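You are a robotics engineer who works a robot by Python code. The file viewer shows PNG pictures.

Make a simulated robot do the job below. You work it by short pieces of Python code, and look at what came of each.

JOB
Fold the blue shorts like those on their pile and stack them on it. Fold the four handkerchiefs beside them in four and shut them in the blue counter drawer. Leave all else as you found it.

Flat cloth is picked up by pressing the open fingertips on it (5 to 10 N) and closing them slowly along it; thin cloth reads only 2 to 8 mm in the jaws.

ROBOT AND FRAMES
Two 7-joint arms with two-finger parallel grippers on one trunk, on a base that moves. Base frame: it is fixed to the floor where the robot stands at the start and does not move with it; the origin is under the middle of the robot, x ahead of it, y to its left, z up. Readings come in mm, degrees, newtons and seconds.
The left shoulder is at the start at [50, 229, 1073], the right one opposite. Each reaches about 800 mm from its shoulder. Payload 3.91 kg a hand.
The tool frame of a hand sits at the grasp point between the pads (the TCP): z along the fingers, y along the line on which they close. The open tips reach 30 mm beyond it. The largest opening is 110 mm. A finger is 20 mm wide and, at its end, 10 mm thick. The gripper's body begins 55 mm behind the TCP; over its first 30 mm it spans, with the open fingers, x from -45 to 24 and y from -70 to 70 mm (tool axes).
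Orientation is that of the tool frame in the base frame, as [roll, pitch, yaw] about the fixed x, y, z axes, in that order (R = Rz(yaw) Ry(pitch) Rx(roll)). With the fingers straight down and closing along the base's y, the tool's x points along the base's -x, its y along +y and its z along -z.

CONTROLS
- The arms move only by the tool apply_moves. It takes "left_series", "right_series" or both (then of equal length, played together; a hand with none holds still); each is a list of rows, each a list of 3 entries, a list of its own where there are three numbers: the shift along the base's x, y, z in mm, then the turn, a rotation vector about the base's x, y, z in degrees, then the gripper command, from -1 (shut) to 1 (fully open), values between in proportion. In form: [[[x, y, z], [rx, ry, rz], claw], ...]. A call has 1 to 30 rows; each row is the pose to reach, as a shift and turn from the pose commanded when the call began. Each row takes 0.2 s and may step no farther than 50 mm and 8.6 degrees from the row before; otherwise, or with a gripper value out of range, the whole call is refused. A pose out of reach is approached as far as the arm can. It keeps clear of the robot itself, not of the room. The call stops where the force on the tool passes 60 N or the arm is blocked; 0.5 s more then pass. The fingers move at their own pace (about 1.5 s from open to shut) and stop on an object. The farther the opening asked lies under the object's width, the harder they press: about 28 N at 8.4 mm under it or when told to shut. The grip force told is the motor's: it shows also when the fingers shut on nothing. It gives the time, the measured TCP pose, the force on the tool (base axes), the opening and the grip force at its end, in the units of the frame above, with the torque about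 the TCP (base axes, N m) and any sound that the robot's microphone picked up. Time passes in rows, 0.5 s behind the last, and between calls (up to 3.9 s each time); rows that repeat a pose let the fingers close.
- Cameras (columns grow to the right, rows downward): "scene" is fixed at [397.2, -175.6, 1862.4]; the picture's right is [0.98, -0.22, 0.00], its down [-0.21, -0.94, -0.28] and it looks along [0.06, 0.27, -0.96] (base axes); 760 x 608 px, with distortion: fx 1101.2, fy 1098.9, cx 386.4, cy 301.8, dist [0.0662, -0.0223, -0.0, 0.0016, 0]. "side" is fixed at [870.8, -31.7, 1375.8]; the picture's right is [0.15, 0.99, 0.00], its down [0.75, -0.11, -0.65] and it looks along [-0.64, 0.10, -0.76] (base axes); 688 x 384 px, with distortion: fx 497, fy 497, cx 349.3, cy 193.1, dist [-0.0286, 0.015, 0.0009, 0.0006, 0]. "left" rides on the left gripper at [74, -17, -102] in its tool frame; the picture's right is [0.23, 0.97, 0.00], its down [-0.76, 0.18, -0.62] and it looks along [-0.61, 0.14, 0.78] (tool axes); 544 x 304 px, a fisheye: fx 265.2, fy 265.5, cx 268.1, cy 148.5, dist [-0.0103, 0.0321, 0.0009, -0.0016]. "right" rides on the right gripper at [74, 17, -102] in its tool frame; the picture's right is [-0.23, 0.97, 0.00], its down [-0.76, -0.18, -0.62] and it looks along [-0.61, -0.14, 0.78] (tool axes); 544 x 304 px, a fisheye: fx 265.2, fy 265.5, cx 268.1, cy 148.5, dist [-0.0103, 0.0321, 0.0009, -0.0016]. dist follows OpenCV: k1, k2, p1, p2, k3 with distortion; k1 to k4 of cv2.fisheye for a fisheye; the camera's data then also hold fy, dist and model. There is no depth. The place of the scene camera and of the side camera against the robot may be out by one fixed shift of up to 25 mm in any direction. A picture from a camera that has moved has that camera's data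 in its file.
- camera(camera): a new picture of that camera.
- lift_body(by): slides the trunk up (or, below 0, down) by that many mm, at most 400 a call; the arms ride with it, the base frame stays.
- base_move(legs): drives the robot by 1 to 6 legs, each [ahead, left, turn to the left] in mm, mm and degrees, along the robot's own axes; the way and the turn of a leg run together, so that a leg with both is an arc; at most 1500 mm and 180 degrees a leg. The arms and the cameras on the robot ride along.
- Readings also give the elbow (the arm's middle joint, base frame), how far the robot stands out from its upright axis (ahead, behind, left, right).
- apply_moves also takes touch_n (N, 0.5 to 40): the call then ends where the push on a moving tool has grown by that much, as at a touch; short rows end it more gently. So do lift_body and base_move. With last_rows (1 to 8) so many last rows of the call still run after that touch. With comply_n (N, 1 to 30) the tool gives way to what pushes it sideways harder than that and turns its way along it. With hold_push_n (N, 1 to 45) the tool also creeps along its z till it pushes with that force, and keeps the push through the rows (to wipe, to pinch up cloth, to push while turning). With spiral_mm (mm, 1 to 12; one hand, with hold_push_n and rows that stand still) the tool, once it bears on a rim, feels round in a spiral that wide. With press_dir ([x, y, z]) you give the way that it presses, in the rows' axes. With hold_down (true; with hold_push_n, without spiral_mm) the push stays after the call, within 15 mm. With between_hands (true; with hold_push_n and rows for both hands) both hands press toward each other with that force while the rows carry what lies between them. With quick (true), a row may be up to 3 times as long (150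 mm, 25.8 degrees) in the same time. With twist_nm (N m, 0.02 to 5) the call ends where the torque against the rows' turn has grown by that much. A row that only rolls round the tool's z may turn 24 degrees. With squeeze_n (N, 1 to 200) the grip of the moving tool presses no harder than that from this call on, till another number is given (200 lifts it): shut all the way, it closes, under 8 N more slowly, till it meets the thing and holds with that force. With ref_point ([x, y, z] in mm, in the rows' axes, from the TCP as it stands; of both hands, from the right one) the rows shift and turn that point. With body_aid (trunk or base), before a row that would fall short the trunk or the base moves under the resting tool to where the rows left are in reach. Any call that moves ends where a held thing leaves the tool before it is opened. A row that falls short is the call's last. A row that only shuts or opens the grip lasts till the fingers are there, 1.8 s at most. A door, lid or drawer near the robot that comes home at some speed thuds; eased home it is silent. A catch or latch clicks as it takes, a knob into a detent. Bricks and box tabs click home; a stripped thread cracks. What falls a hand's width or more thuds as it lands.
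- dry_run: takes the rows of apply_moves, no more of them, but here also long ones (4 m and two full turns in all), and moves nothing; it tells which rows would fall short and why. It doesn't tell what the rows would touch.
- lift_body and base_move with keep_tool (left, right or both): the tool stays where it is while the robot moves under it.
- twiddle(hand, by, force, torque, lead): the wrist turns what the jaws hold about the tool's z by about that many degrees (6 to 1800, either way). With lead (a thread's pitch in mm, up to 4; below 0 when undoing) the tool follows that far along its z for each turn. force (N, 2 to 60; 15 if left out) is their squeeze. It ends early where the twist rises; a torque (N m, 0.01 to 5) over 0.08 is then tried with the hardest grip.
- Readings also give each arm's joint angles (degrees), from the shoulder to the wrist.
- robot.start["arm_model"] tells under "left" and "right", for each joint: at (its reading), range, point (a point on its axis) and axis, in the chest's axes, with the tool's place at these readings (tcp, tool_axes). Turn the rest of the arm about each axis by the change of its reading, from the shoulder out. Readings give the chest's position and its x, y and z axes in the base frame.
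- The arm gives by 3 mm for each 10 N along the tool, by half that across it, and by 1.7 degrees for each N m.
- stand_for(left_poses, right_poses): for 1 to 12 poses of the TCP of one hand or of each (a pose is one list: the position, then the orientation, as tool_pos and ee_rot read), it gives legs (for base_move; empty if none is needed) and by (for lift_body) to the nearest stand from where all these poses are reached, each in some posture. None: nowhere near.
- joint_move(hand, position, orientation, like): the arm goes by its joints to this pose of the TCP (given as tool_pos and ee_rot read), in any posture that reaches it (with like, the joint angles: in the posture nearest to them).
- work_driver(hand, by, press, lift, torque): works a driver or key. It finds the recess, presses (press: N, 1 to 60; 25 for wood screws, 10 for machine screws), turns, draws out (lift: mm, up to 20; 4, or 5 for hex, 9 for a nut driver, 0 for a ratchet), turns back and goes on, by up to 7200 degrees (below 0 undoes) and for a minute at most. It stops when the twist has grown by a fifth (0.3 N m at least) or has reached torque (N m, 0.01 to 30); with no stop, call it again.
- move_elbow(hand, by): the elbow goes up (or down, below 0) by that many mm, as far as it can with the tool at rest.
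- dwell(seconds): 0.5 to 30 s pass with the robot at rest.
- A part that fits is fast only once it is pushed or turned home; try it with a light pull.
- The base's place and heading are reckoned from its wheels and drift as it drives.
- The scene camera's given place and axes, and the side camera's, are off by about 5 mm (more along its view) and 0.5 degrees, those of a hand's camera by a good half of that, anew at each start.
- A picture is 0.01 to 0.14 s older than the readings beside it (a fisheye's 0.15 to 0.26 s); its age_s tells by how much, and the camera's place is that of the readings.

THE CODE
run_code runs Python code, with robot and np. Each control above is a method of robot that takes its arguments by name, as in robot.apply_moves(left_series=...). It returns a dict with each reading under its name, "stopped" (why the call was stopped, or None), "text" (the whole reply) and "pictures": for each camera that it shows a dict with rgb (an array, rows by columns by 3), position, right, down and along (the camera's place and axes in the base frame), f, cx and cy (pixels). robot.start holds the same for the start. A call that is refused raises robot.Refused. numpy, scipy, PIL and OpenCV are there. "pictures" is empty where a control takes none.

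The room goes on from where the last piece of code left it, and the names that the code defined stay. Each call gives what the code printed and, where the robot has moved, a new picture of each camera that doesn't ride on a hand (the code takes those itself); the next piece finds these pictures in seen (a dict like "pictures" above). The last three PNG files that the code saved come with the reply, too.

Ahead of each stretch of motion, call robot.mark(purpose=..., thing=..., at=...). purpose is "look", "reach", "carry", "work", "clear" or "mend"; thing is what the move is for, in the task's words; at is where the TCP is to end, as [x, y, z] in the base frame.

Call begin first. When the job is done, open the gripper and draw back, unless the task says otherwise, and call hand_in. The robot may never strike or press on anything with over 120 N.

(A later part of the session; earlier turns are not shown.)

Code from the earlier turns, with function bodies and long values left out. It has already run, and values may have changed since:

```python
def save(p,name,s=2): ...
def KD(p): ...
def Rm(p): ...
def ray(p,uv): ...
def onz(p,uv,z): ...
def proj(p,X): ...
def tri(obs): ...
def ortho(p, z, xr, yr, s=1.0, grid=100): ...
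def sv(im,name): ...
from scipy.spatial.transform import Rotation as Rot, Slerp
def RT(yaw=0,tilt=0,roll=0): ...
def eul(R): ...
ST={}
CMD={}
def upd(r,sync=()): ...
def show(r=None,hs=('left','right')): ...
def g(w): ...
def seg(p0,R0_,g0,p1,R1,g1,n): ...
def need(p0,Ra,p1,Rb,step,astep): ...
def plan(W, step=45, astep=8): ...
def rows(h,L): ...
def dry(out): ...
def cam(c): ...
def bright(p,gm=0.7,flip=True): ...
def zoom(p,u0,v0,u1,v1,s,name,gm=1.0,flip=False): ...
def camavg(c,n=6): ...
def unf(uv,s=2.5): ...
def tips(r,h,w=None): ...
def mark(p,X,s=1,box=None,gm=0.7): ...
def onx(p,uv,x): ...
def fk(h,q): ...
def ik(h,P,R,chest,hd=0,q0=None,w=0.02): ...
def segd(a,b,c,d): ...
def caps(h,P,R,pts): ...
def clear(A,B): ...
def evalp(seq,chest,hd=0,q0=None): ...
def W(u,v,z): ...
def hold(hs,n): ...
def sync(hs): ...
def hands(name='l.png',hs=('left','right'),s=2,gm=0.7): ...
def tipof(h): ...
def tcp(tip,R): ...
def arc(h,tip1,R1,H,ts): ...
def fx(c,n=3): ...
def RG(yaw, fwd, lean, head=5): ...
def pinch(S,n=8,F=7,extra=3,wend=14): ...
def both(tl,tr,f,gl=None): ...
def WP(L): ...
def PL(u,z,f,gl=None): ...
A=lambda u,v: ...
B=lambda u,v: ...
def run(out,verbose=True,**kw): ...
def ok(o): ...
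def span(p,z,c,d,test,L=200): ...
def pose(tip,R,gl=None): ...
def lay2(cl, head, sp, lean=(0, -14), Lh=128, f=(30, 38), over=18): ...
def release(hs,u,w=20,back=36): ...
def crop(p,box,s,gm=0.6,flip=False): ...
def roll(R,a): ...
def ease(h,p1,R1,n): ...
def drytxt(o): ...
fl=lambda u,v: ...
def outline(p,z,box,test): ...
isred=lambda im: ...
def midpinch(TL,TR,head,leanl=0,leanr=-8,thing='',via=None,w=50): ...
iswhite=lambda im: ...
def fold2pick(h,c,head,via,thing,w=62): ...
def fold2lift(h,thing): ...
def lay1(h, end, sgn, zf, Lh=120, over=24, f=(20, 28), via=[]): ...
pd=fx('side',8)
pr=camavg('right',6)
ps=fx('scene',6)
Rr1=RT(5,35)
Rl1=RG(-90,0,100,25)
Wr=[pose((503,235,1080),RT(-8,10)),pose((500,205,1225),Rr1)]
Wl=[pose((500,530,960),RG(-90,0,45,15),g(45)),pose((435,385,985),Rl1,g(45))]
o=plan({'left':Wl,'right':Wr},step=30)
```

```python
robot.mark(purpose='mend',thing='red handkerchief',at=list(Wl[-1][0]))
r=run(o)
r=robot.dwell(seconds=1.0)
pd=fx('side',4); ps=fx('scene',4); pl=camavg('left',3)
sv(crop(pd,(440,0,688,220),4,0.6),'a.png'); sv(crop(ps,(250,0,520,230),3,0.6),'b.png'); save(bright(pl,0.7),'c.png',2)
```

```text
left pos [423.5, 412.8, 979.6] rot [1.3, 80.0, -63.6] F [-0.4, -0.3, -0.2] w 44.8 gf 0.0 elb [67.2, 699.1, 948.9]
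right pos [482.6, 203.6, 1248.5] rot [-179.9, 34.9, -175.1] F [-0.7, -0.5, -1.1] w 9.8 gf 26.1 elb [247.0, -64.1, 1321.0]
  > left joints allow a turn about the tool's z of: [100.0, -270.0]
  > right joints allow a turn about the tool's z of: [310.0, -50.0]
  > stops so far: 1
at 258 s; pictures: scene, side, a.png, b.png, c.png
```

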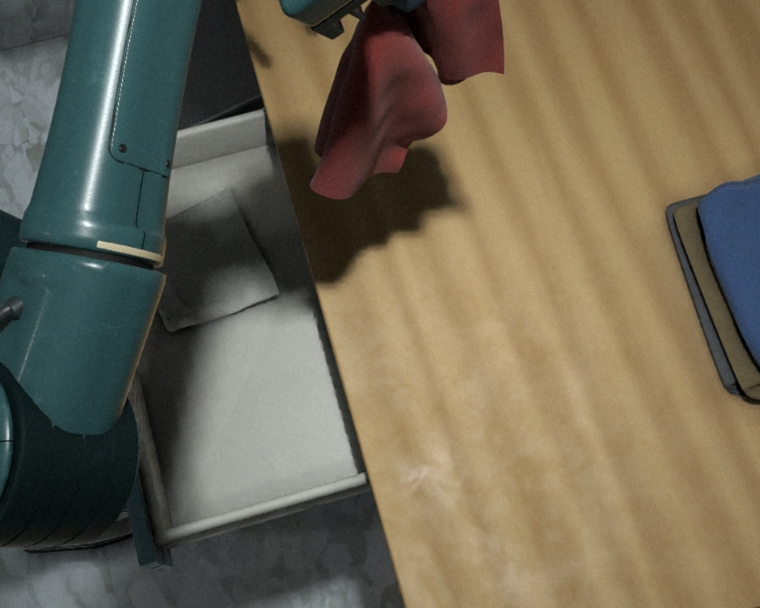

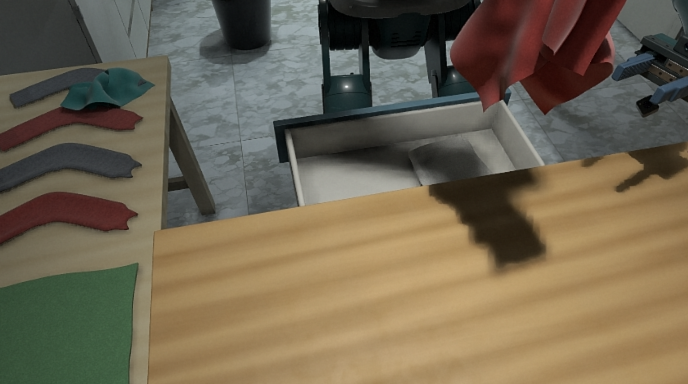

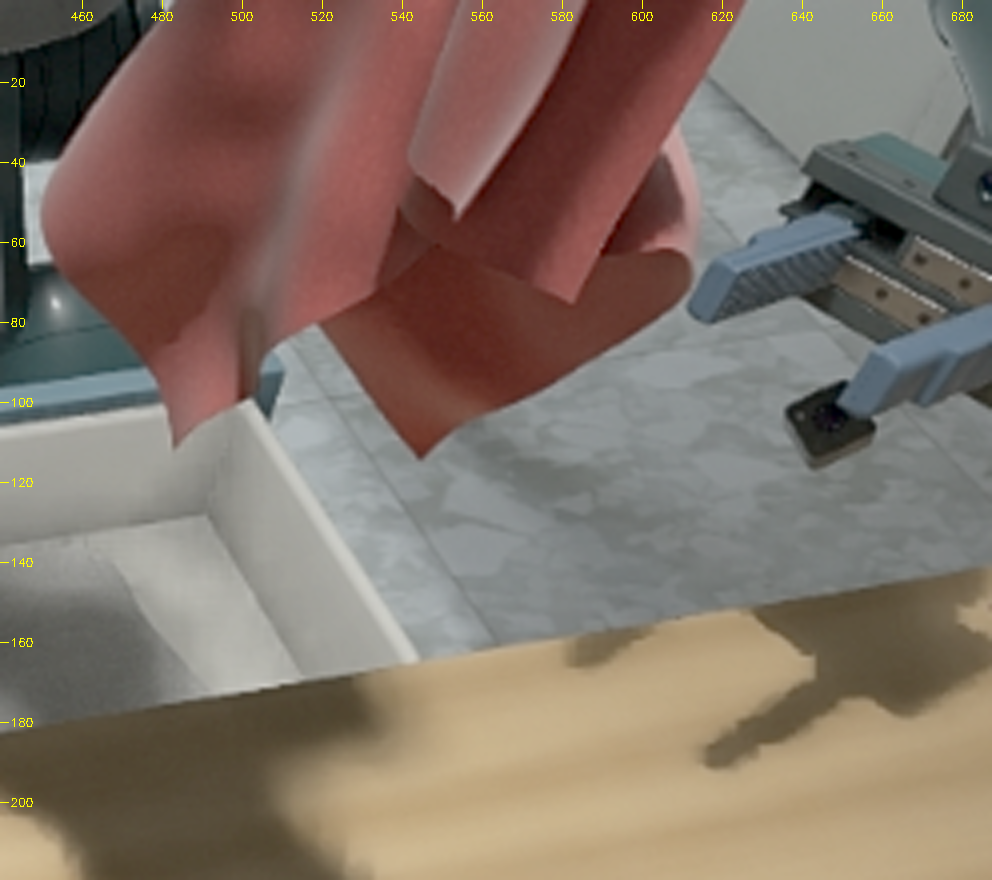

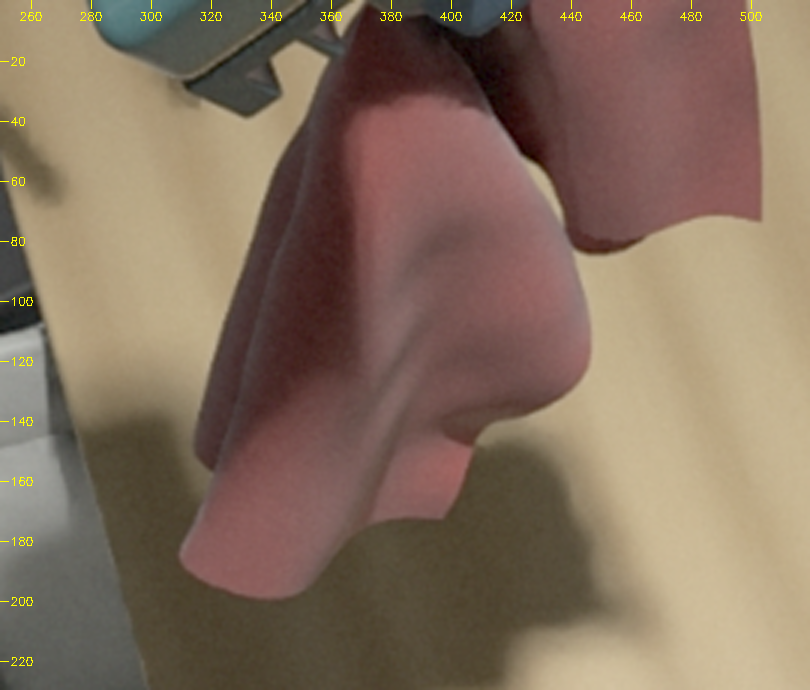

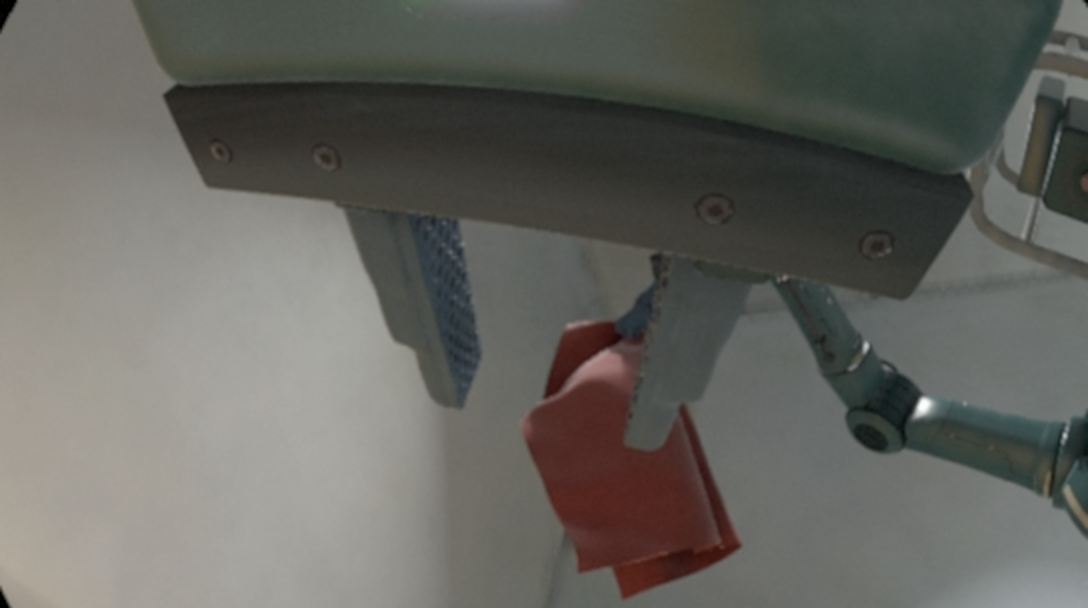

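```python
L=lambda u,v: fl(u/2,v/2)
cs={'A':(483,111),'B':(545,114),'C':(554,54),'D':(582,75),'Bs':(612,68),'Be':(519,80)}
cl={'l1':L(580,571),'l2':L(624,598),'l3':L(741,545),'l4':L(521,427),'l5':L(567,325),'l6':L(722,543)}
for a in cs:
    for b in cl:
        X,e=tri([(pd,cs[a]),(pl,cl[b])])
        if max(e)<7: print(a,b,X,e,'scene px',proj(ps,X[None]).round(0))
for a in cs:
    for uv in [(398,172),(503,73),(445,84),(310,185),(448,115)]:
        X,e=tri([(pd,cs[a]),(ps,uv)])
        if max(e)<7: print(a,uv,X,e)
sv(crop(pl,(240,140,400,304),5,0.6,True),'c.png')
```

```text
A l2 [ 476.3  170.7 1001.4] [2.9, 2.9] scene px [[387. 176.]]
B l1 [475.4 248.2 987.2] [2.4, 2.4] scene px [[366. 101.]]
B l2 [445.7 267.9 964.1] [1.1, 1.1] scene px [[329. 100.]]
C l4 [ 622.2  131.1 1180. ] [0.5, 0.5] scene px [[613.  80.]]
D l3 [384.5 344.2 960.4] [6.5, 6.5] scene px [[245.  40.]]
D l4 [ 579.1  191.6 1128. ] [2.2, 2.2] scene px [[519.  53.]]
Bs l4 [ 544.5  242.3 1096.5] [6.1, 6.1] scene px [[453.  24.]]
Be l6 [410.7 241.1 997.7] [6.0, 6.0] scene px [[293. 118.]]
A (398, 172) [ 484.6  166.3 1012.9] [0.9, 0.9]
A (310, 185) [413.5 201.  948. ] [2.0, 2.0]
B (445, 84) [ 533.2  212.  1046.7] [6.7, 6.7]
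B (448, 115) [ 533.1  199.6 1043.5] [5.5, 5.5]
C (503, 73) [ 561.8  173.4 1135.6] [1.3, 1.3]
C (445, 84) [ 525.7  193.1 1107.7] [3.5, 3.5]
D (503, 73) [ 569.4  191.6 1116. ] [6.8, 6.8]
Be (448, 115) [ 524.5  173.7 1082.9] [1.9, 1.9]
at 258 s; pictures: c.png
```

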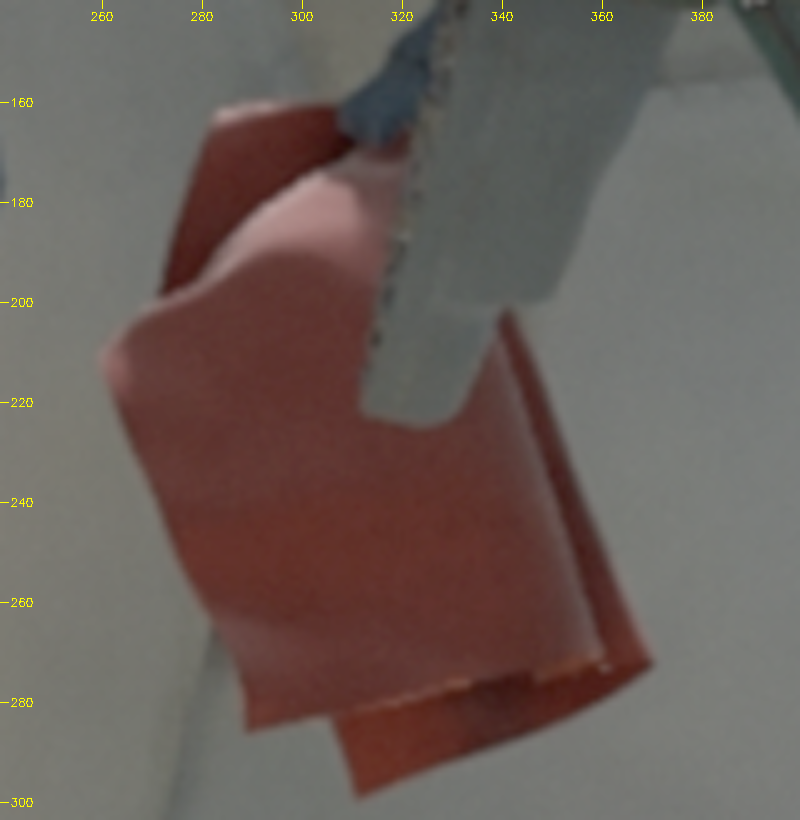

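```python
def edge_dir(p1,a1,b1,p2,a2,b2):
    n1=np.cross(ray(p1,a1)[0],ray(p1,b1)[0]); n2=np.cross(ray(p2,a2)[0],ray(p2,b2)[0]); d=np.cross(n1,n2); 
    ang=np.degrees(np.arcsin(np.linalg.norm(d)/np.linalg.norm(n1)/np.linalg.norm(n2))); d/=np.linalg.norm(d)
    if d@(ray(p1,b1)[0]-ray(p1,a1)[0])<0: d=-d
    return d.round(2),round(ang)
print('side edge',edge_dir(pd,(545,114),(590,88),pl,fl(289,286),fl(270,240)))
print('E1',edge_dir(pd,(545,114),(519,80),pl,fl(289,286),fl(345,275)))
print('A E1',edge_dir(pd,(483,111),(475,88),pl,fl(311,299),fl(350,283)))
print(tri([(pd,(545,114)),(pl,fl(289,286))]), tri([(pd,(483,111)),(pl,fl(311,299)),(ps,(398,172))]))
# check of the left fingertip in the side picture
for s in(1,-1):
    p,R=CMD['left']; q=p+R.apply([0,s*27.5,30]); print(q.round(0),proj(pd,q[None]).round(1))
```

```text
side edge (array([0.51, 0.12, 0.85]), 14)
E1 (array([-0.82, -0.42,  0.39]), 27)
A E1 (array([-0.87, -0.14,  0.48]), 40)
(array([476. , 248. , 987.1]), [2.9, 2.9]) (array([ 481.8,  168.3, 1004.7]), [4.1, 4.6, 4.2])
[460. 397. 985.] [[655.8  97.3]]
[410. 373. 985.] [[617.3  74. ]]
at 258 s; pictures: none, as the robot has not moved
```

```python
B=np.array([478,247,991+60.]); Rg=RG(-90,0,125,96); d=Rg.apply([0,0,1]); print(d)
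Q=B+np.array([-4.3,-0.5,15.5]); Tg=Q+d*10
Wl=[pose((428,310,1005),RG(-90,0,112,62),g(45)),pose(Tg-d*70,Rg,g(45))]
Wr=[pose((500,205,1265),Rr1),pose((500,205,1285),Rr1)]
o=plan({'left':Wl,'right':Wr},step=30); print(len(o['left']),ok(o), drytxt(plan({'left':Wl+[pose(Tg,Rg)]},step=30)))
print({k:ST[k] for k in ST if 'chest' in k or 'joint' in k})
q=evalp([{'left':(w[0],w[1]),'right':(v[0],v[1])} for w,v in zip(Wl+[pose(Tg,Rg)],Wr+[Wr[-1]])],np.array(ST['chest_position']) if 'chest_position' in ST else None,0,{h:np.array(ST[h+'_joints']) for h in('left','right')}) if 'left_joints' in ST and 'chest_position' in ST else print(list(ST.keys()))
```

```text
[0.81466464 0.0856247  0.57357644]
DRY: left hand would fall short: row 7, 8, 9, 10 (row 7: the arm would meet the robot's body; short by 17.0 mm and 7.0 degrees; another posture of the arm reaches the last pose; with body_aid the robot looks for a place from which the rows are in reach)
10 False left hand would fall short: row 7, 8, 9, 10, 11, 12, 13 (row 7: the arm would meet the robot's body; short by 17.0 mm and 7.0 degrees; another posture of the arm reaches the last pose; with body_aid the robot looks for a place from which the rows are in reach)
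{'left_joint angles': [12.4, 53.4, -23.9, 104.8, 157.1, -39.4, -99.6], 'right_joint angles': [128.6, 15.2, -92.9, 78.7, -84.9, 86.5, -120.7], "left joints allow a turn about the tool's z of": [100.0, -270.0], "right joints allow a turn about the tool's z of": [310.0, -50.0], 'chest position': [-41.7, 226.5, 1132.1], 'chest axes': [[1.0, -0.0005, -0.0001], [0.0005, 1.0, 0.0], [0.0001, 0.0, 1.0]]}
['stopped', 'text', 'clock', 'left_tool_pos', 'left_ee_rot', 'left_force', 'left_moment', 'left_gripper_width', 'left_grip_force', 'left_joint angles', 'left_elbow', 'right_tool_pos', 'right_ee_rot', 'right_force', 'right_moment', 'right_gripper_width', 'right_grip_force', 'right_joint angles', 'right_elbow', "left joints allow a turn about the tool's z of", "right joints allow a turn about the tool's z of", 'trunk travel left (down, up)', 'robot x, y, heading', 'stands out', 'chest position', 'chest axes', 'stops so far']
at 258 s; pictures: scene, side
```

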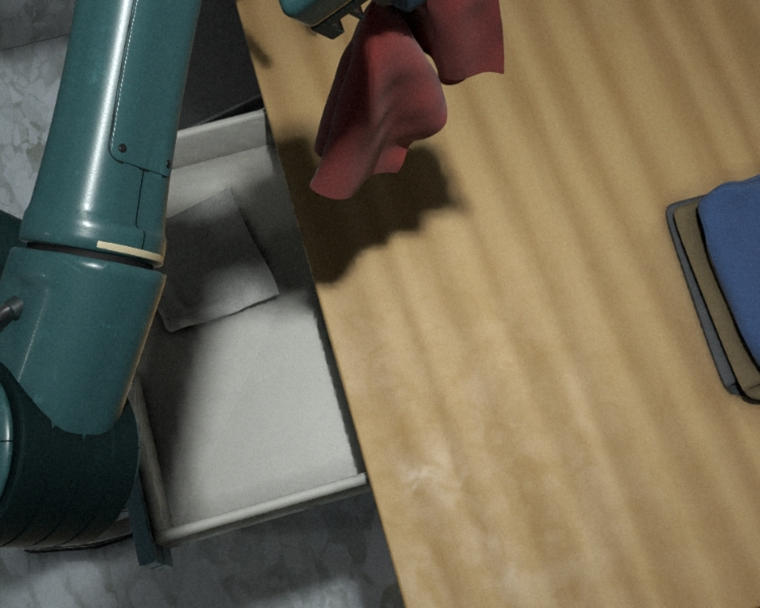

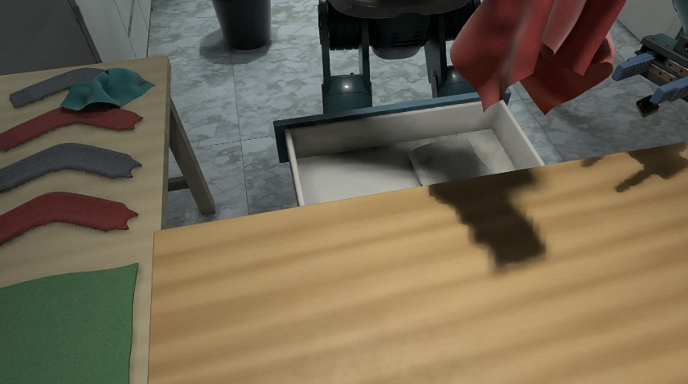

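```python
def cand(G,rot,head,lean=125):
    Rz=Rot.from_euler('z',rot,degrees=True); G=np.array(G,float)
    Bn=G+Rz.apply(np.array([478,247,991.])-np.array([500,205,1225.]))
    Rr=Rz*Rr1; Rg=RG(-90,0,lean,head); d=Rg.apply([0,0,1]); Q=Bn+Rz.apply([-4.3,-1.5,15.5]); Tg=Q+d*10
    Wl=[pose(Tg-d*75,Rg,g(45))]; Wr=[pose(G,Rr)]
    return Bn,Tg,Wl,Wr,Rg
for G,rot,head in [((530,215,1280),-45,58),((540,200,1280),-35,66),((520,200,1280),-50,52)]:
    Bn,Tg,Wl,Wr,Rg=cand(G,rot,head)
    print(G,Bn.round(0),Wl[0][0].round(0),drytxt(plan({'left':Wl+[pose(Tg,Rg)],'right':Wr+Wr},step=30)))
    evalp([{'left':(w[0],w[1]),'right':(Wr[0][0],Wr[0][1])} for w in Wl+[pose(Tg,Rg)]],np.array(ST['chest position']),0,{h:np.array(ST[h+'_joint angles']) for h in('left','right')})
```

```text
(530, 215, 1280) [ 544.  260. 1046.] [ 474.  303. 1007.] right hand would fall short: row 6, 7, 8, 9 (row 6: the arm is stretched; short by 4.0 mm and 2.0 degrees; the last pose is in reach with the trunk moved by 100.0 mm; with body_aid the robot looks for a place from which the rows are in reach)
l e=   0 q=[   6    2  -15  102  147  -23 -135] elb=[ 60 462 826] r e=   4 q=[ 128  -21  -92   16 -101  109 -112] elb=[ 231  127 1305]  clear 243
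l e=   0 q=[  18   -1  -18   95  146  -17 -134] elb=[124 444 844] r e=   4 q=[ 128  -21  -90   16 -102  110 -112] elb=[ 231  127 1305]  clear 191
(540, 200, 1280) [ 546.  247. 1046.] [ 471.  280. 1007.] left hand would fall short: row 6, 7, 8, 9 (row 6: the arm would meet the robot's body; short by 12.0 mm and 4.0 degrees; another posture of the arm reaches the last pose; with body_aid the robot looks for a place from which the rows are in reach)
l e=   0 q=[   3   -9  -13  103  142  -21 -145] elb=[ 43 404 828] r e=   0 q=[ 131  -11  -99   32  -88  103 -114] elb=[ 238   75 1326]  clear 243
l e=   0 q=[  16  -11  -14   94  142  -15 -144] elb=[109 391 845] r e=   0 q=[ 131  -11 -100   32  -88  103 -114] elb=[ 238   75 1326]  clear 191
(520, 200, 1280) [ 538.  244. 1046.] [ 473.  294. 1007.] every row is in reach
l e=   0 q=[   8    6  -17  101  149  -25 -132] elb=[ 72 482 829] r e=   0 q=[ 130  -20 -102   17  -91  111 -108] elb=[ 229  124 1311]  clear 243
l e=   0 q=[  20    2  -21   94  147  -19 -131] elb=[134 459 848] r e=   0 q=[ 130  -20 -102   17  -91  111 -108] elb=[ 229  124 1310]  clear 191
at 258 s; pictures: scene, side
```

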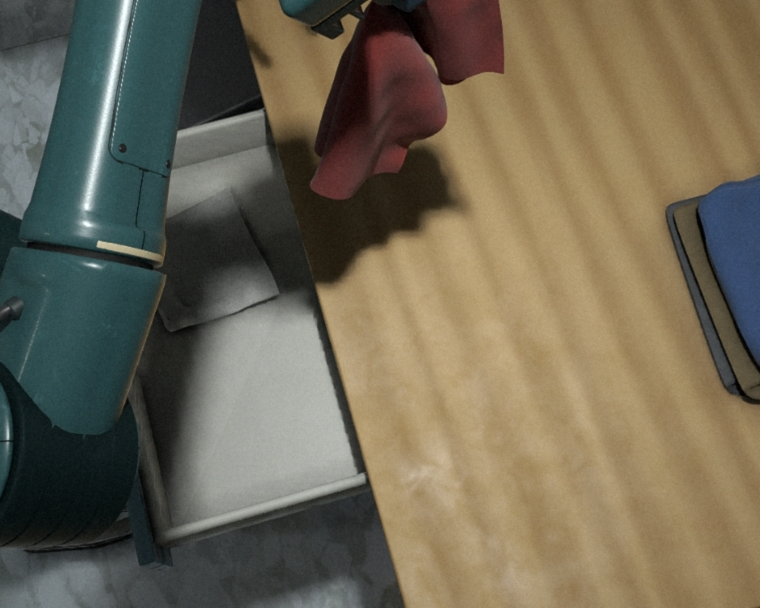

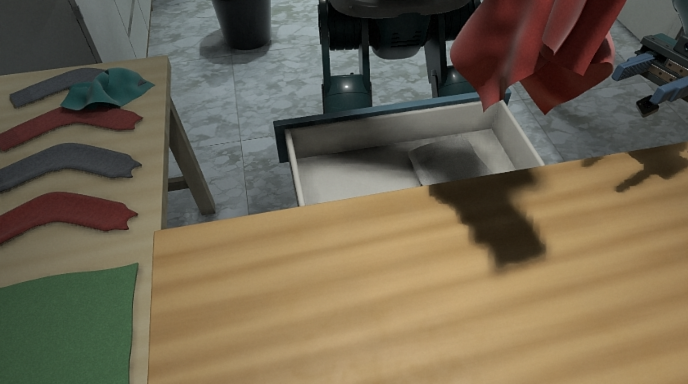

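```python
Bn,Tg,Wl,Wr,Rg=cand((512,196,1280),-50,51,123)
print(drytxt(plan({'left':Wl+[pose(Tg,Rg)],'right':Wr+Wr},step=30)))
o=plan({'left':Wl,'right':Wr},step=22,astep=6)
if ok(o):
    robot.mark(purpose='mend',thing='red handkerchief',at=list(tcp(Tg,Rg)))
    r=run(o); robot.dwell(seconds=0.8)
    pd=fx('side',4); ps=fx('scene',3); pl=camavg('left',3)
    print(Bn,proj(pd,Bn[None]),fl(*proj(pl,Bn[None])[0]))
    sv(crop(pd,(460,0,688,200),4,0.6),'a.png'); sv(crop(pl,(160,100,420,304),4,0.6,True),'c.png')
```

```text
every row is in reach
left pos [465.1, 292.1, 1008.7] rot [0.1, 56.9, -39.0] F [-0.5, 0.1, -0.4] w 44.8 gf 0.0 elb [61.0, 465.1, 827.1]
right pos [498.7, 208.2, 1303.5] rot [179.9, 35.3, 134.8] F [-0.9, -0.4, -0.3] w 10.1 gf 26.6 elb [230.0, 95.1, 1327.0]
  > left joints allow a turn about the tool's z of: [30.0, -310.0]
  > right joints allow a turn about the tool's z of: [270.0, -70.0]
  > stops so far: 1
[ 530.0325392   239.85005736 1046.        ] [[577.31627694 107.54438259]] (np.float64(269.1059321670908), np.float64(248.94928775435483))
at 262 s; pictures: scene, side, a.png, c.png
```

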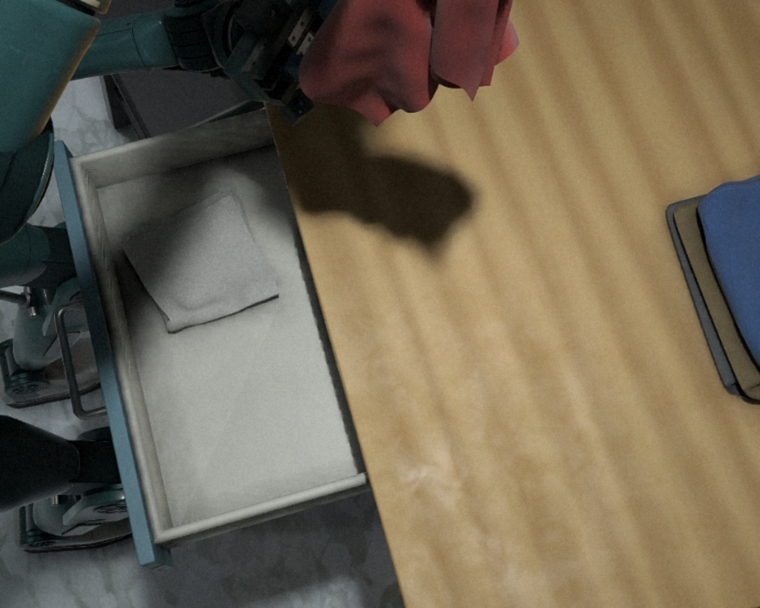

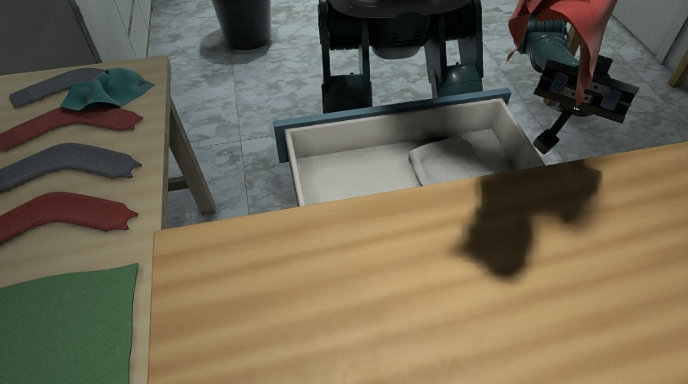

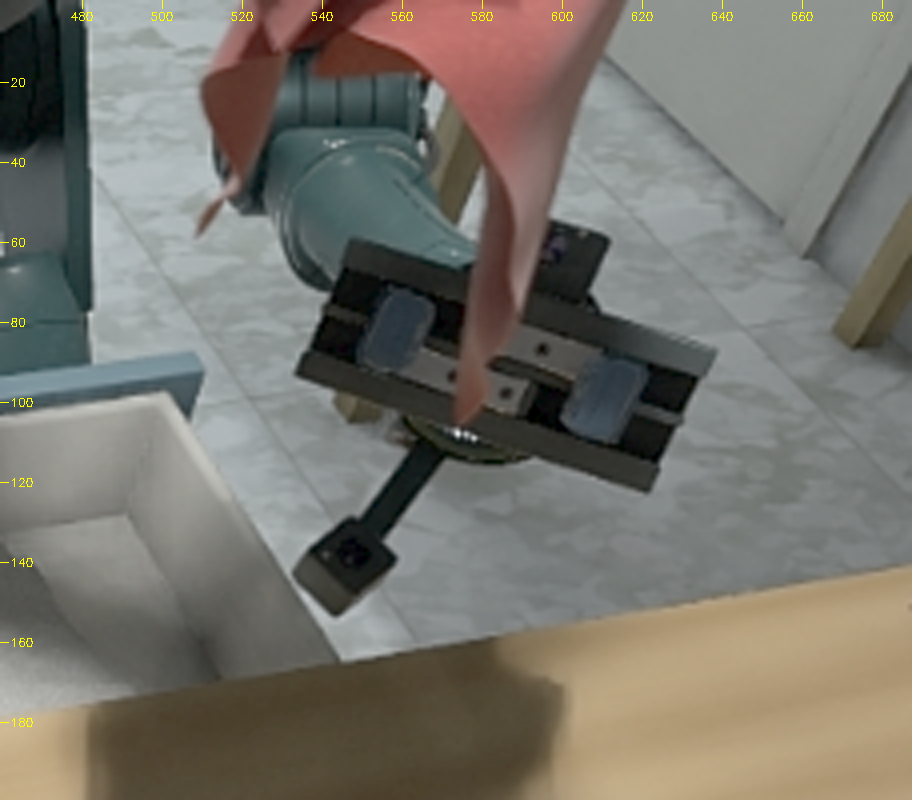

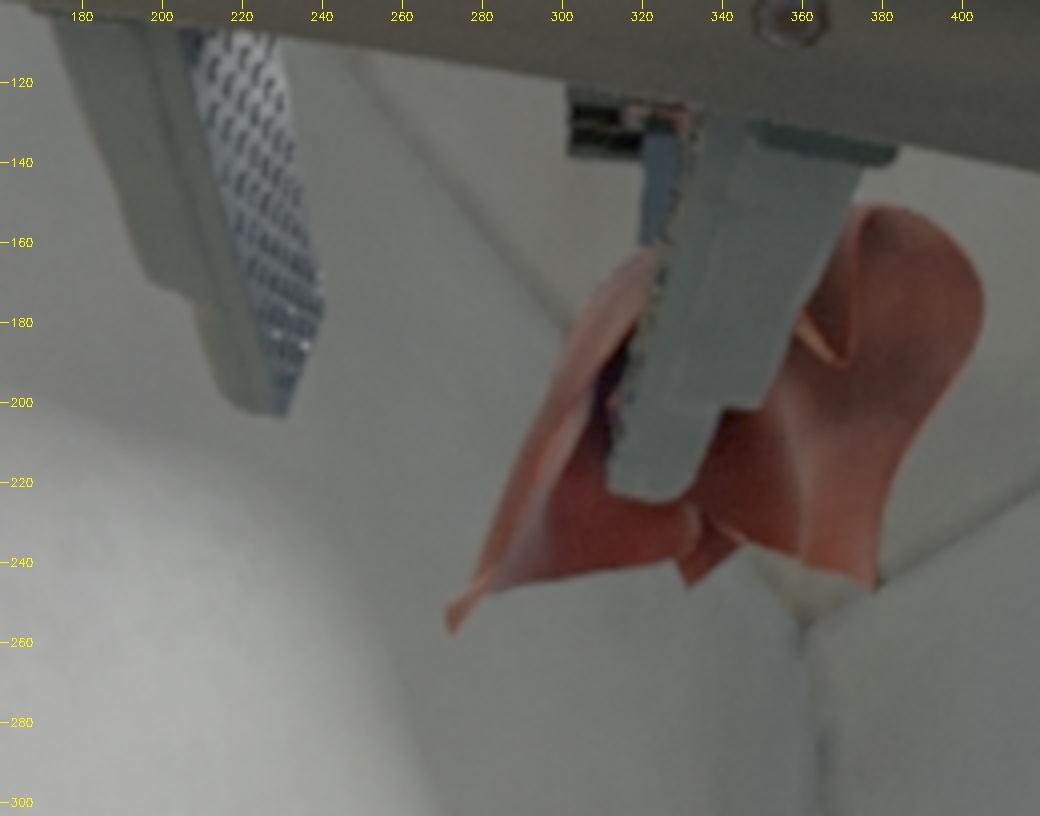

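```python
X,e=tri([(pd,(574,106)),(pl,fl(272,258))]); print(X,e)
p,R=CMD['left']; print('in tool',R.inv().apply(X-p).round(1), 'planned',R.inv().apply(Bn-p).round(1))
for s in(1,-1):
    q=p+R.apply([0,s*27.5,30]); print(q.round(0),proj(pd,q[None]).round(1))
for s in(1,-1):
    q=p+R.apply([9,s*22.4,30]); print(np.round(fl(*proj(pl,q[None])[0]),1))
```

```text
[ 545.7  223.9 1062.1] [0.9, 0.9]
in tool [ 14.   -1.9 117.7] planned [15.5  0.7 90.3]
[ 501.  298. 1026.] [[609.7  99.5]]
[ 466.  255. 1026.] [[558.3  83.1]]
[233.3 196.7]
[310.8 213. ]
at 262 s; pictures: none, as the robot has not moved
```

```python
p,R=CMD['left']; p1=p+R.apply([0,-1,84])
r=run(plan({'left':[(p1,R,g(36))]},step=17))
pd=fx('side',3); pl=camavg('left',3)
sv(crop(pd,(500,0,688,160),4,0.6),'a.png'); sv(crop(pl,(160,80,420,304),4,0.6,True),'c.png')
```

```text
left pos [519.4, 247.5, 1055.2] rot [0.3, 56.9, -38.9] F [-0.1, -0.1, -0.3] w 37.8 gf 0.1 elb [131.0, 446.0, 847.9]
  > left joints allow a turn about the tool's z of: [40.0, -310.0]
  > stops so far: 1
at 264 s; pictures: scene, side, a.png, c.png
```

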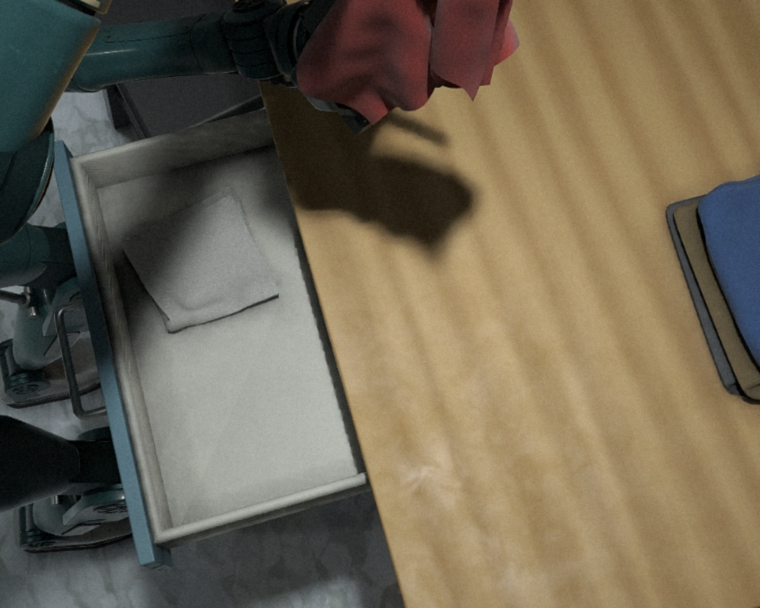

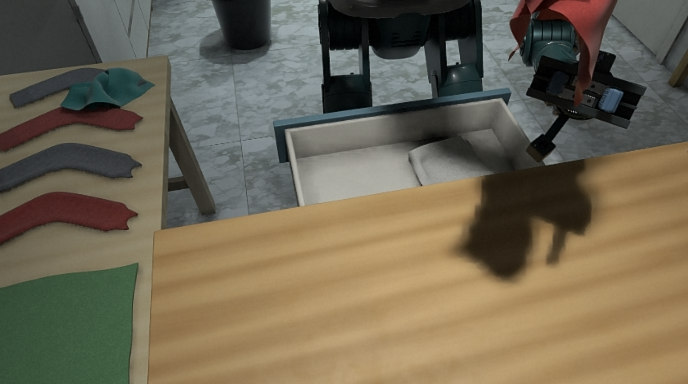

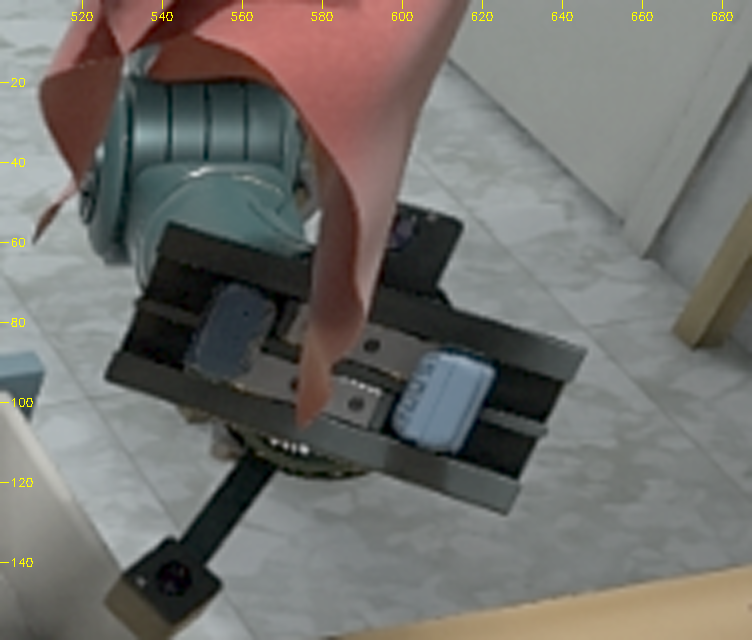

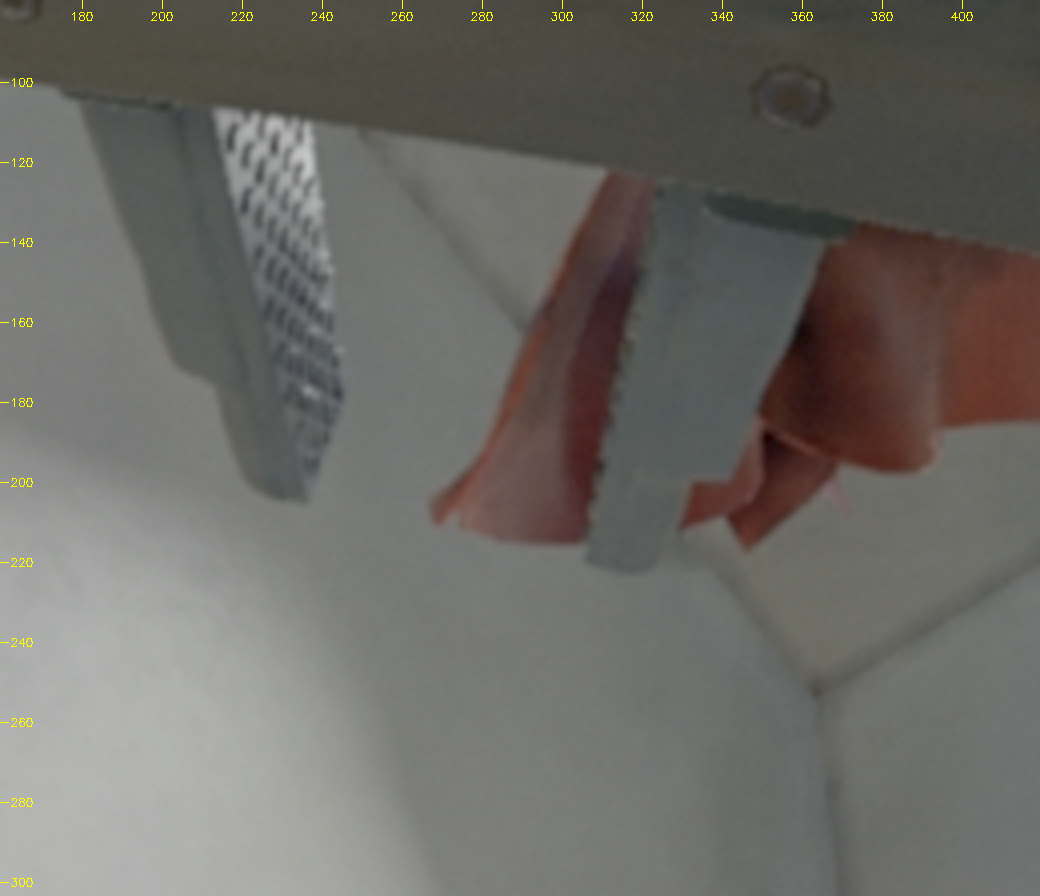

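```python
p,R=CMD['left']; p1=p+R.apply([0,-2,7])
r=run({'left':[(p+(p1-p)*0.5,R,g(26)),(p1,R,g(16)),(p1,R,-1),(p1,R,-1),(p1,R,-1)]})
pd=fx('side',3); pl=camavg('left',3)
sv(crop(pd,(500,0,688,160),4,0.6),'a.png'); sv(crop(pl,(160,80,420,304),4,0.6,True),'c.png')
```

```text
left pos [522.8, 241.9, 1058.7] rot [0.3, 56.9, -38.9] F [0.0, 0.0, -0.3] w 1.7 gf 28.2 elb [136.0, 442.0, 849.9]
  > left joints allow a turn about the tool's z of: [40.0, -310.0]
  > stops so far: 1
at 266 s; pictures: scene, side, a.png, c.png
```

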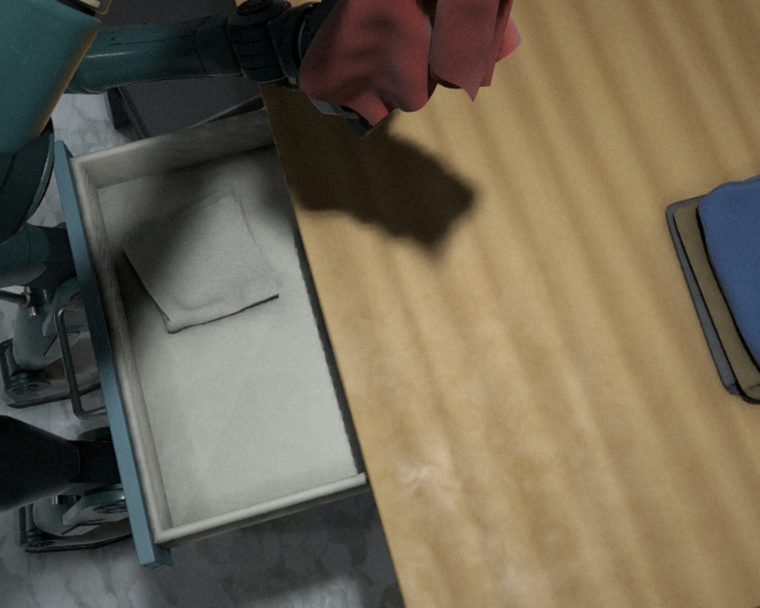

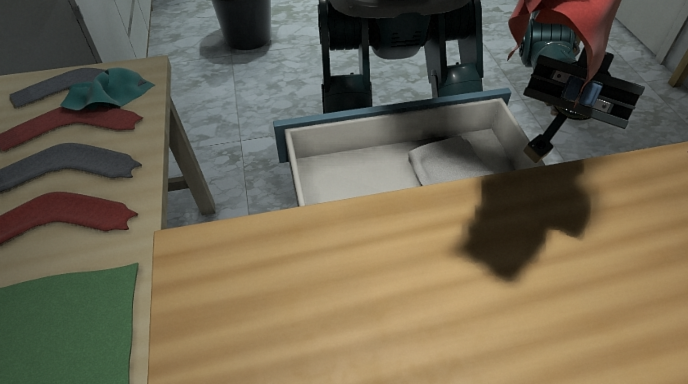

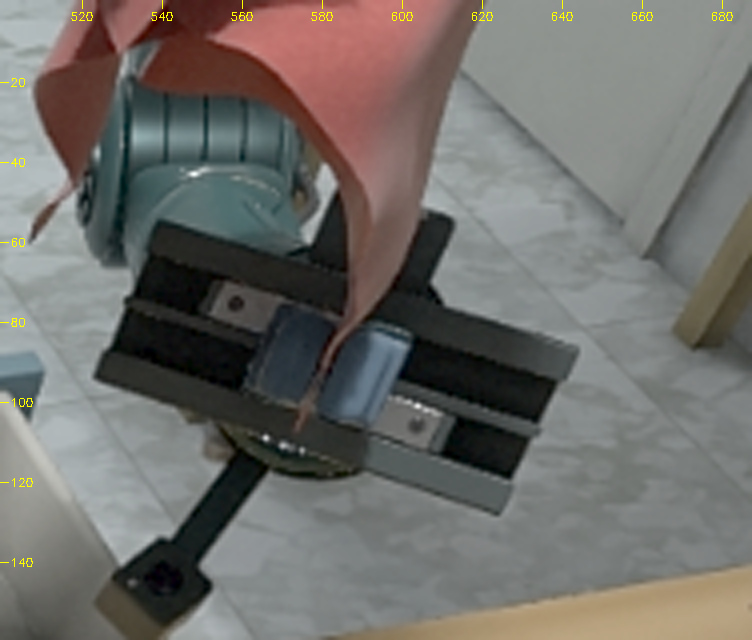

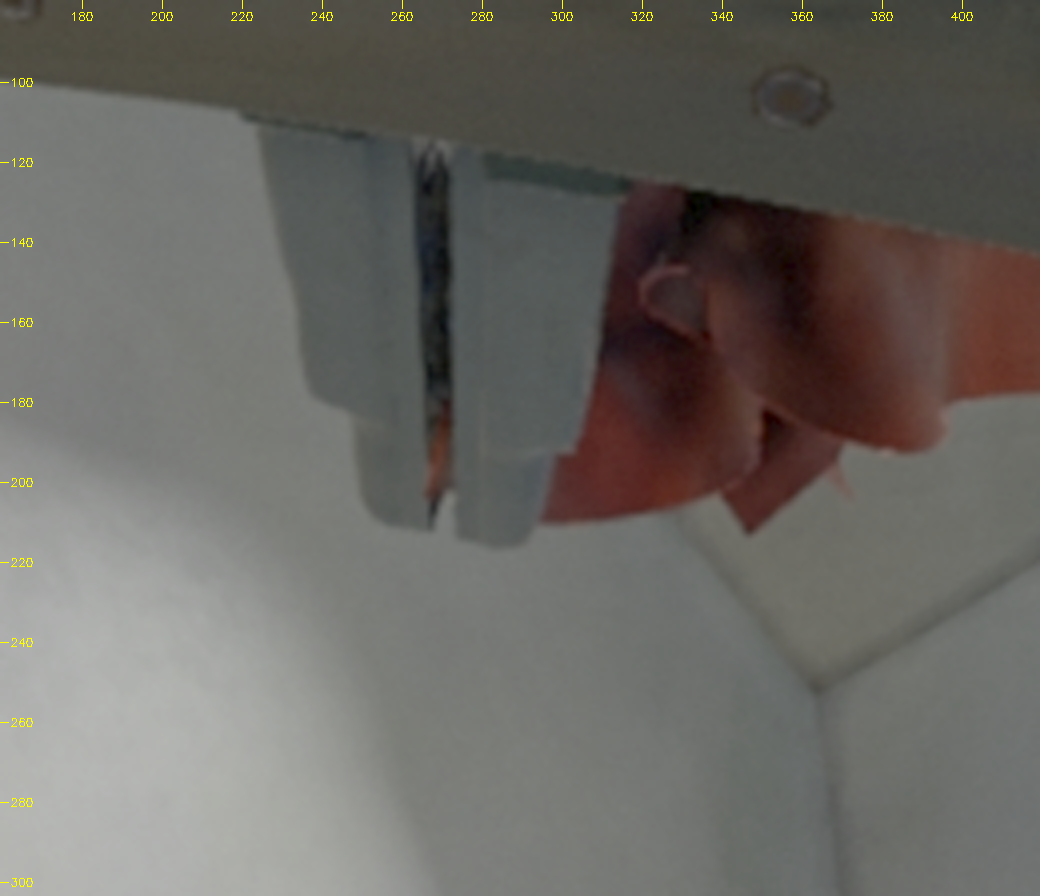

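```python
Rh=RG(-90,35,0,0)
Wl=[pose((535,300,1130),RG(-90,15,70,30)),pose((520,325,1200),RG(-90,30,15,5))]
Wr=[pose((505,170,1255),RT(-40,35)),pose((500,155,1215),RT(-45,30,10))]
o1=plan({'left':Wl,'right':Wr},step=30,astep=7.5)
Wl2=[pose((520,325,1203),RG(-90,33,8,2)),pose((515,320,1205),Rh),pose((510,310,1205),Rh)]
Rpre=RG(-90,0,-60,-35)
Wr2=[pose((500,152,1218),RT(-45,30,10),g(45)),pose((480,110,1200),RG(-90,25,-25,10),g(45)),pose((440,120,1030),Rpre,g(45))]
print(drytxt(plan({'left':Wl+Wl2,'right':Wr+Wr2},step=30,astep=7.5)))
evalp([{'left':(w[0],w[1]),'right':(v[0],v[1])} for w,v in zip(Wl+Wl2,Wr+Wr2)],np.array(ST['chest position']),0,{h:np.array(ST[h+'_joint angles']) for h in('left','right')})
for w,v in zip(Wl,Wr): print(np.linalg.norm(w[0]+w[1].apply([0,0,20])-v[0]-v[1].apply([0,0,25])))
print(np.linalg.norm(tipof('left')-tipof('right')))
```

```text
every row is in reach
l e=   0 q=[ 59  35 -33 103  77 -60 -23] elb=[ 240  627 1016] r e=   0 q=[ 133   -1 -101   54  -85  107  -94] elb=[ 238   22 1340]  clear 123
l e=   0 q=[  98   24  -52   84   72 -104  -35] elb=[ 294  565 1184] r e=   0 q=[130  11 -99  72 -84  99 -82] elb=[ 244  -44 1330]  clear 36
l e=   0 q=[ 100   22  -55   85   69 -106  -36] elb=[ 295  558 1195] r e=   0 q=[131  12 -99  72 -84  99 -82] elb=[ 243  -46 1331]  clear 31
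l e=   0 q=[ 103   20  -59   85   66 -110  -35] elb=[ 296  544 1208] r e=   0 q=[121  41 -89  86 -62  78 -56] elb=[ 219 -192 1260]  clear 130
l e=   0 q=[ 103   19  -59   85   66 -110  -33] elb=[ 298  538 1209] r e=   0 q=[ 97  66 -96 123 -92  28   5] elb=[ 152 -278 1148]  clear 214
187.06680880117318
172.25015959966126
208.5988443522953
at 266 s; pictures: scene, side
```

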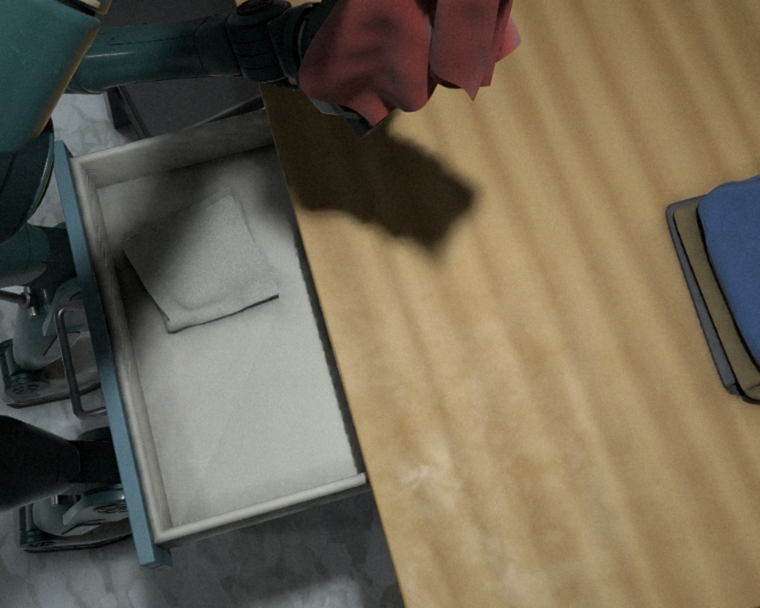

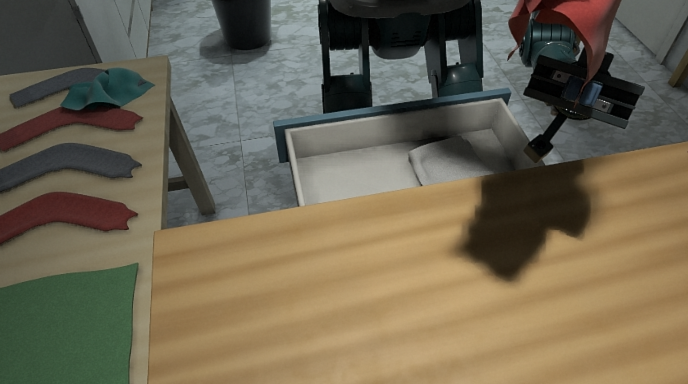

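```python
Rh=RG(-90,38,8,0); Rrel=RG(-90,28,-12,35)
Wl=[pose((535,300,1130),RG(-90,15,72,30)),pose((520,325,1195),RG(-90,30,28,8)),pose((520,325,1200),RG(-90,33,20,4)),pose((515,318,1203),Rh),pose((510,310,1203),Rh)]
Wr=[pose((505,170,1255),RG(-90,25,10,35)),pose((500,150,1215),Rrel),pose((500,148,1218),Rrel,g(45)),pose((475,105,1190),RG(-90,22,-30,10),g(45)),pose((440,125,1020),Rpre,g(45))]
o=plan({'left':Wl,'right':Wr},step=[30,30,1.1,30,35],astep=7.5)
evalp([{'left':(w[0],w[1]),'right':(v[0],v[1])} for w,v in zip(Wl,Wr)],np.array(ST['chest position']),0,{h:np.array(ST[h+'_joint angles']) for h in('left','right')})
print(len(o['left']),[round(x[2],2) for x in o['right']])
if ok(o):
    robot.mark(purpose='mend',thing='red handkerchief',at=list(Wr[-1][0]))
    r=run(o); robot.dwell(seconds=1.0)
    pd=fx('side',4); ps=fx('scene',3); pr=camavg('right',3)
    sv(crop(pd,(460,0,688,260),4,0.6),'a.png'); sv(crop(ps,(250,0,520,230),3,0.6),'b.png'); save(bright(pr,0.7),'c.png',2)
```

```text
l e=   0 q=[ 58  35 -32 103  78 -58 -25] elb=[ 236  626 1009] r e=   0 q=[129  16 -91  66 -76  93 -71] elb=[ 243  -68 1325]  clear 153
l e=   0 q=[ 91  28 -46  89  76 -96 -35] elb=[ 287  590 1153] r e=   0 q=[119  29 -84  72 -65  86 -78] elb=[ 254 -135 1269]  clear 145
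l e=   0 q=[ 95  27 -49  88  73 -99 -37] elb=[ 290  581 1169] r e=   0 q=[119  29 -84  72 -65  86 -78] elb=[ 253 -135 1270]  clear 143
l e=   0 q=[  99   24  -55   91   67 -103  -35] elb=[ 293  567 1187] r e=   0 q=[116  43 -85  85 -60  79 -58] elb=[ 223 -200 1239]  clear 168
l e=   0 q=[  99   23  -55   91   67 -104  -34] elb=[ 294  562 1189] r e=   0 q=[ 89  65 -89 124 -96  30   6] elb=[ 156 -276 1130]  clear 224
32 [-1.0, -1.0, -1.0, -1.0, -1.0, -1.0, -1.0, -1.0, -1.0, -1.0, -1.0, -1.0, -1.0, -1.0, -0.86, -0.73, -0.59, -0.45, -0.32, -0.18, -0.18, -0.18, -0.18, -0.18, -0.18, -0.18, -0.18, -0.18, -0.18, -0.18, -0.18, -0.18]
left pos [493.0, 314.3, 1226.0] rot [141.9, 6.5, 84.8] F [-0.2, -0.4, -0.2] w 1.7 gf 28.1 elb [181.1, 569.0, 1364.1]
right pos [424.8, 103.6, 1033.1] rot [-179.8, -60.3, 54.9] F [0.5, -1.3, -1.6] w 45.4 gf 0.0 elb [155.9, -274.8, 1148.0]
  > left joints allow a turn about the tool's z of: [140.0, -220.0]
  > right joints allow a turn about the tool's z of: [160.0, -180.0]
  > stops so far: 1
at 276 s; pictures: scene, side, a.png, b.png, c.png
```

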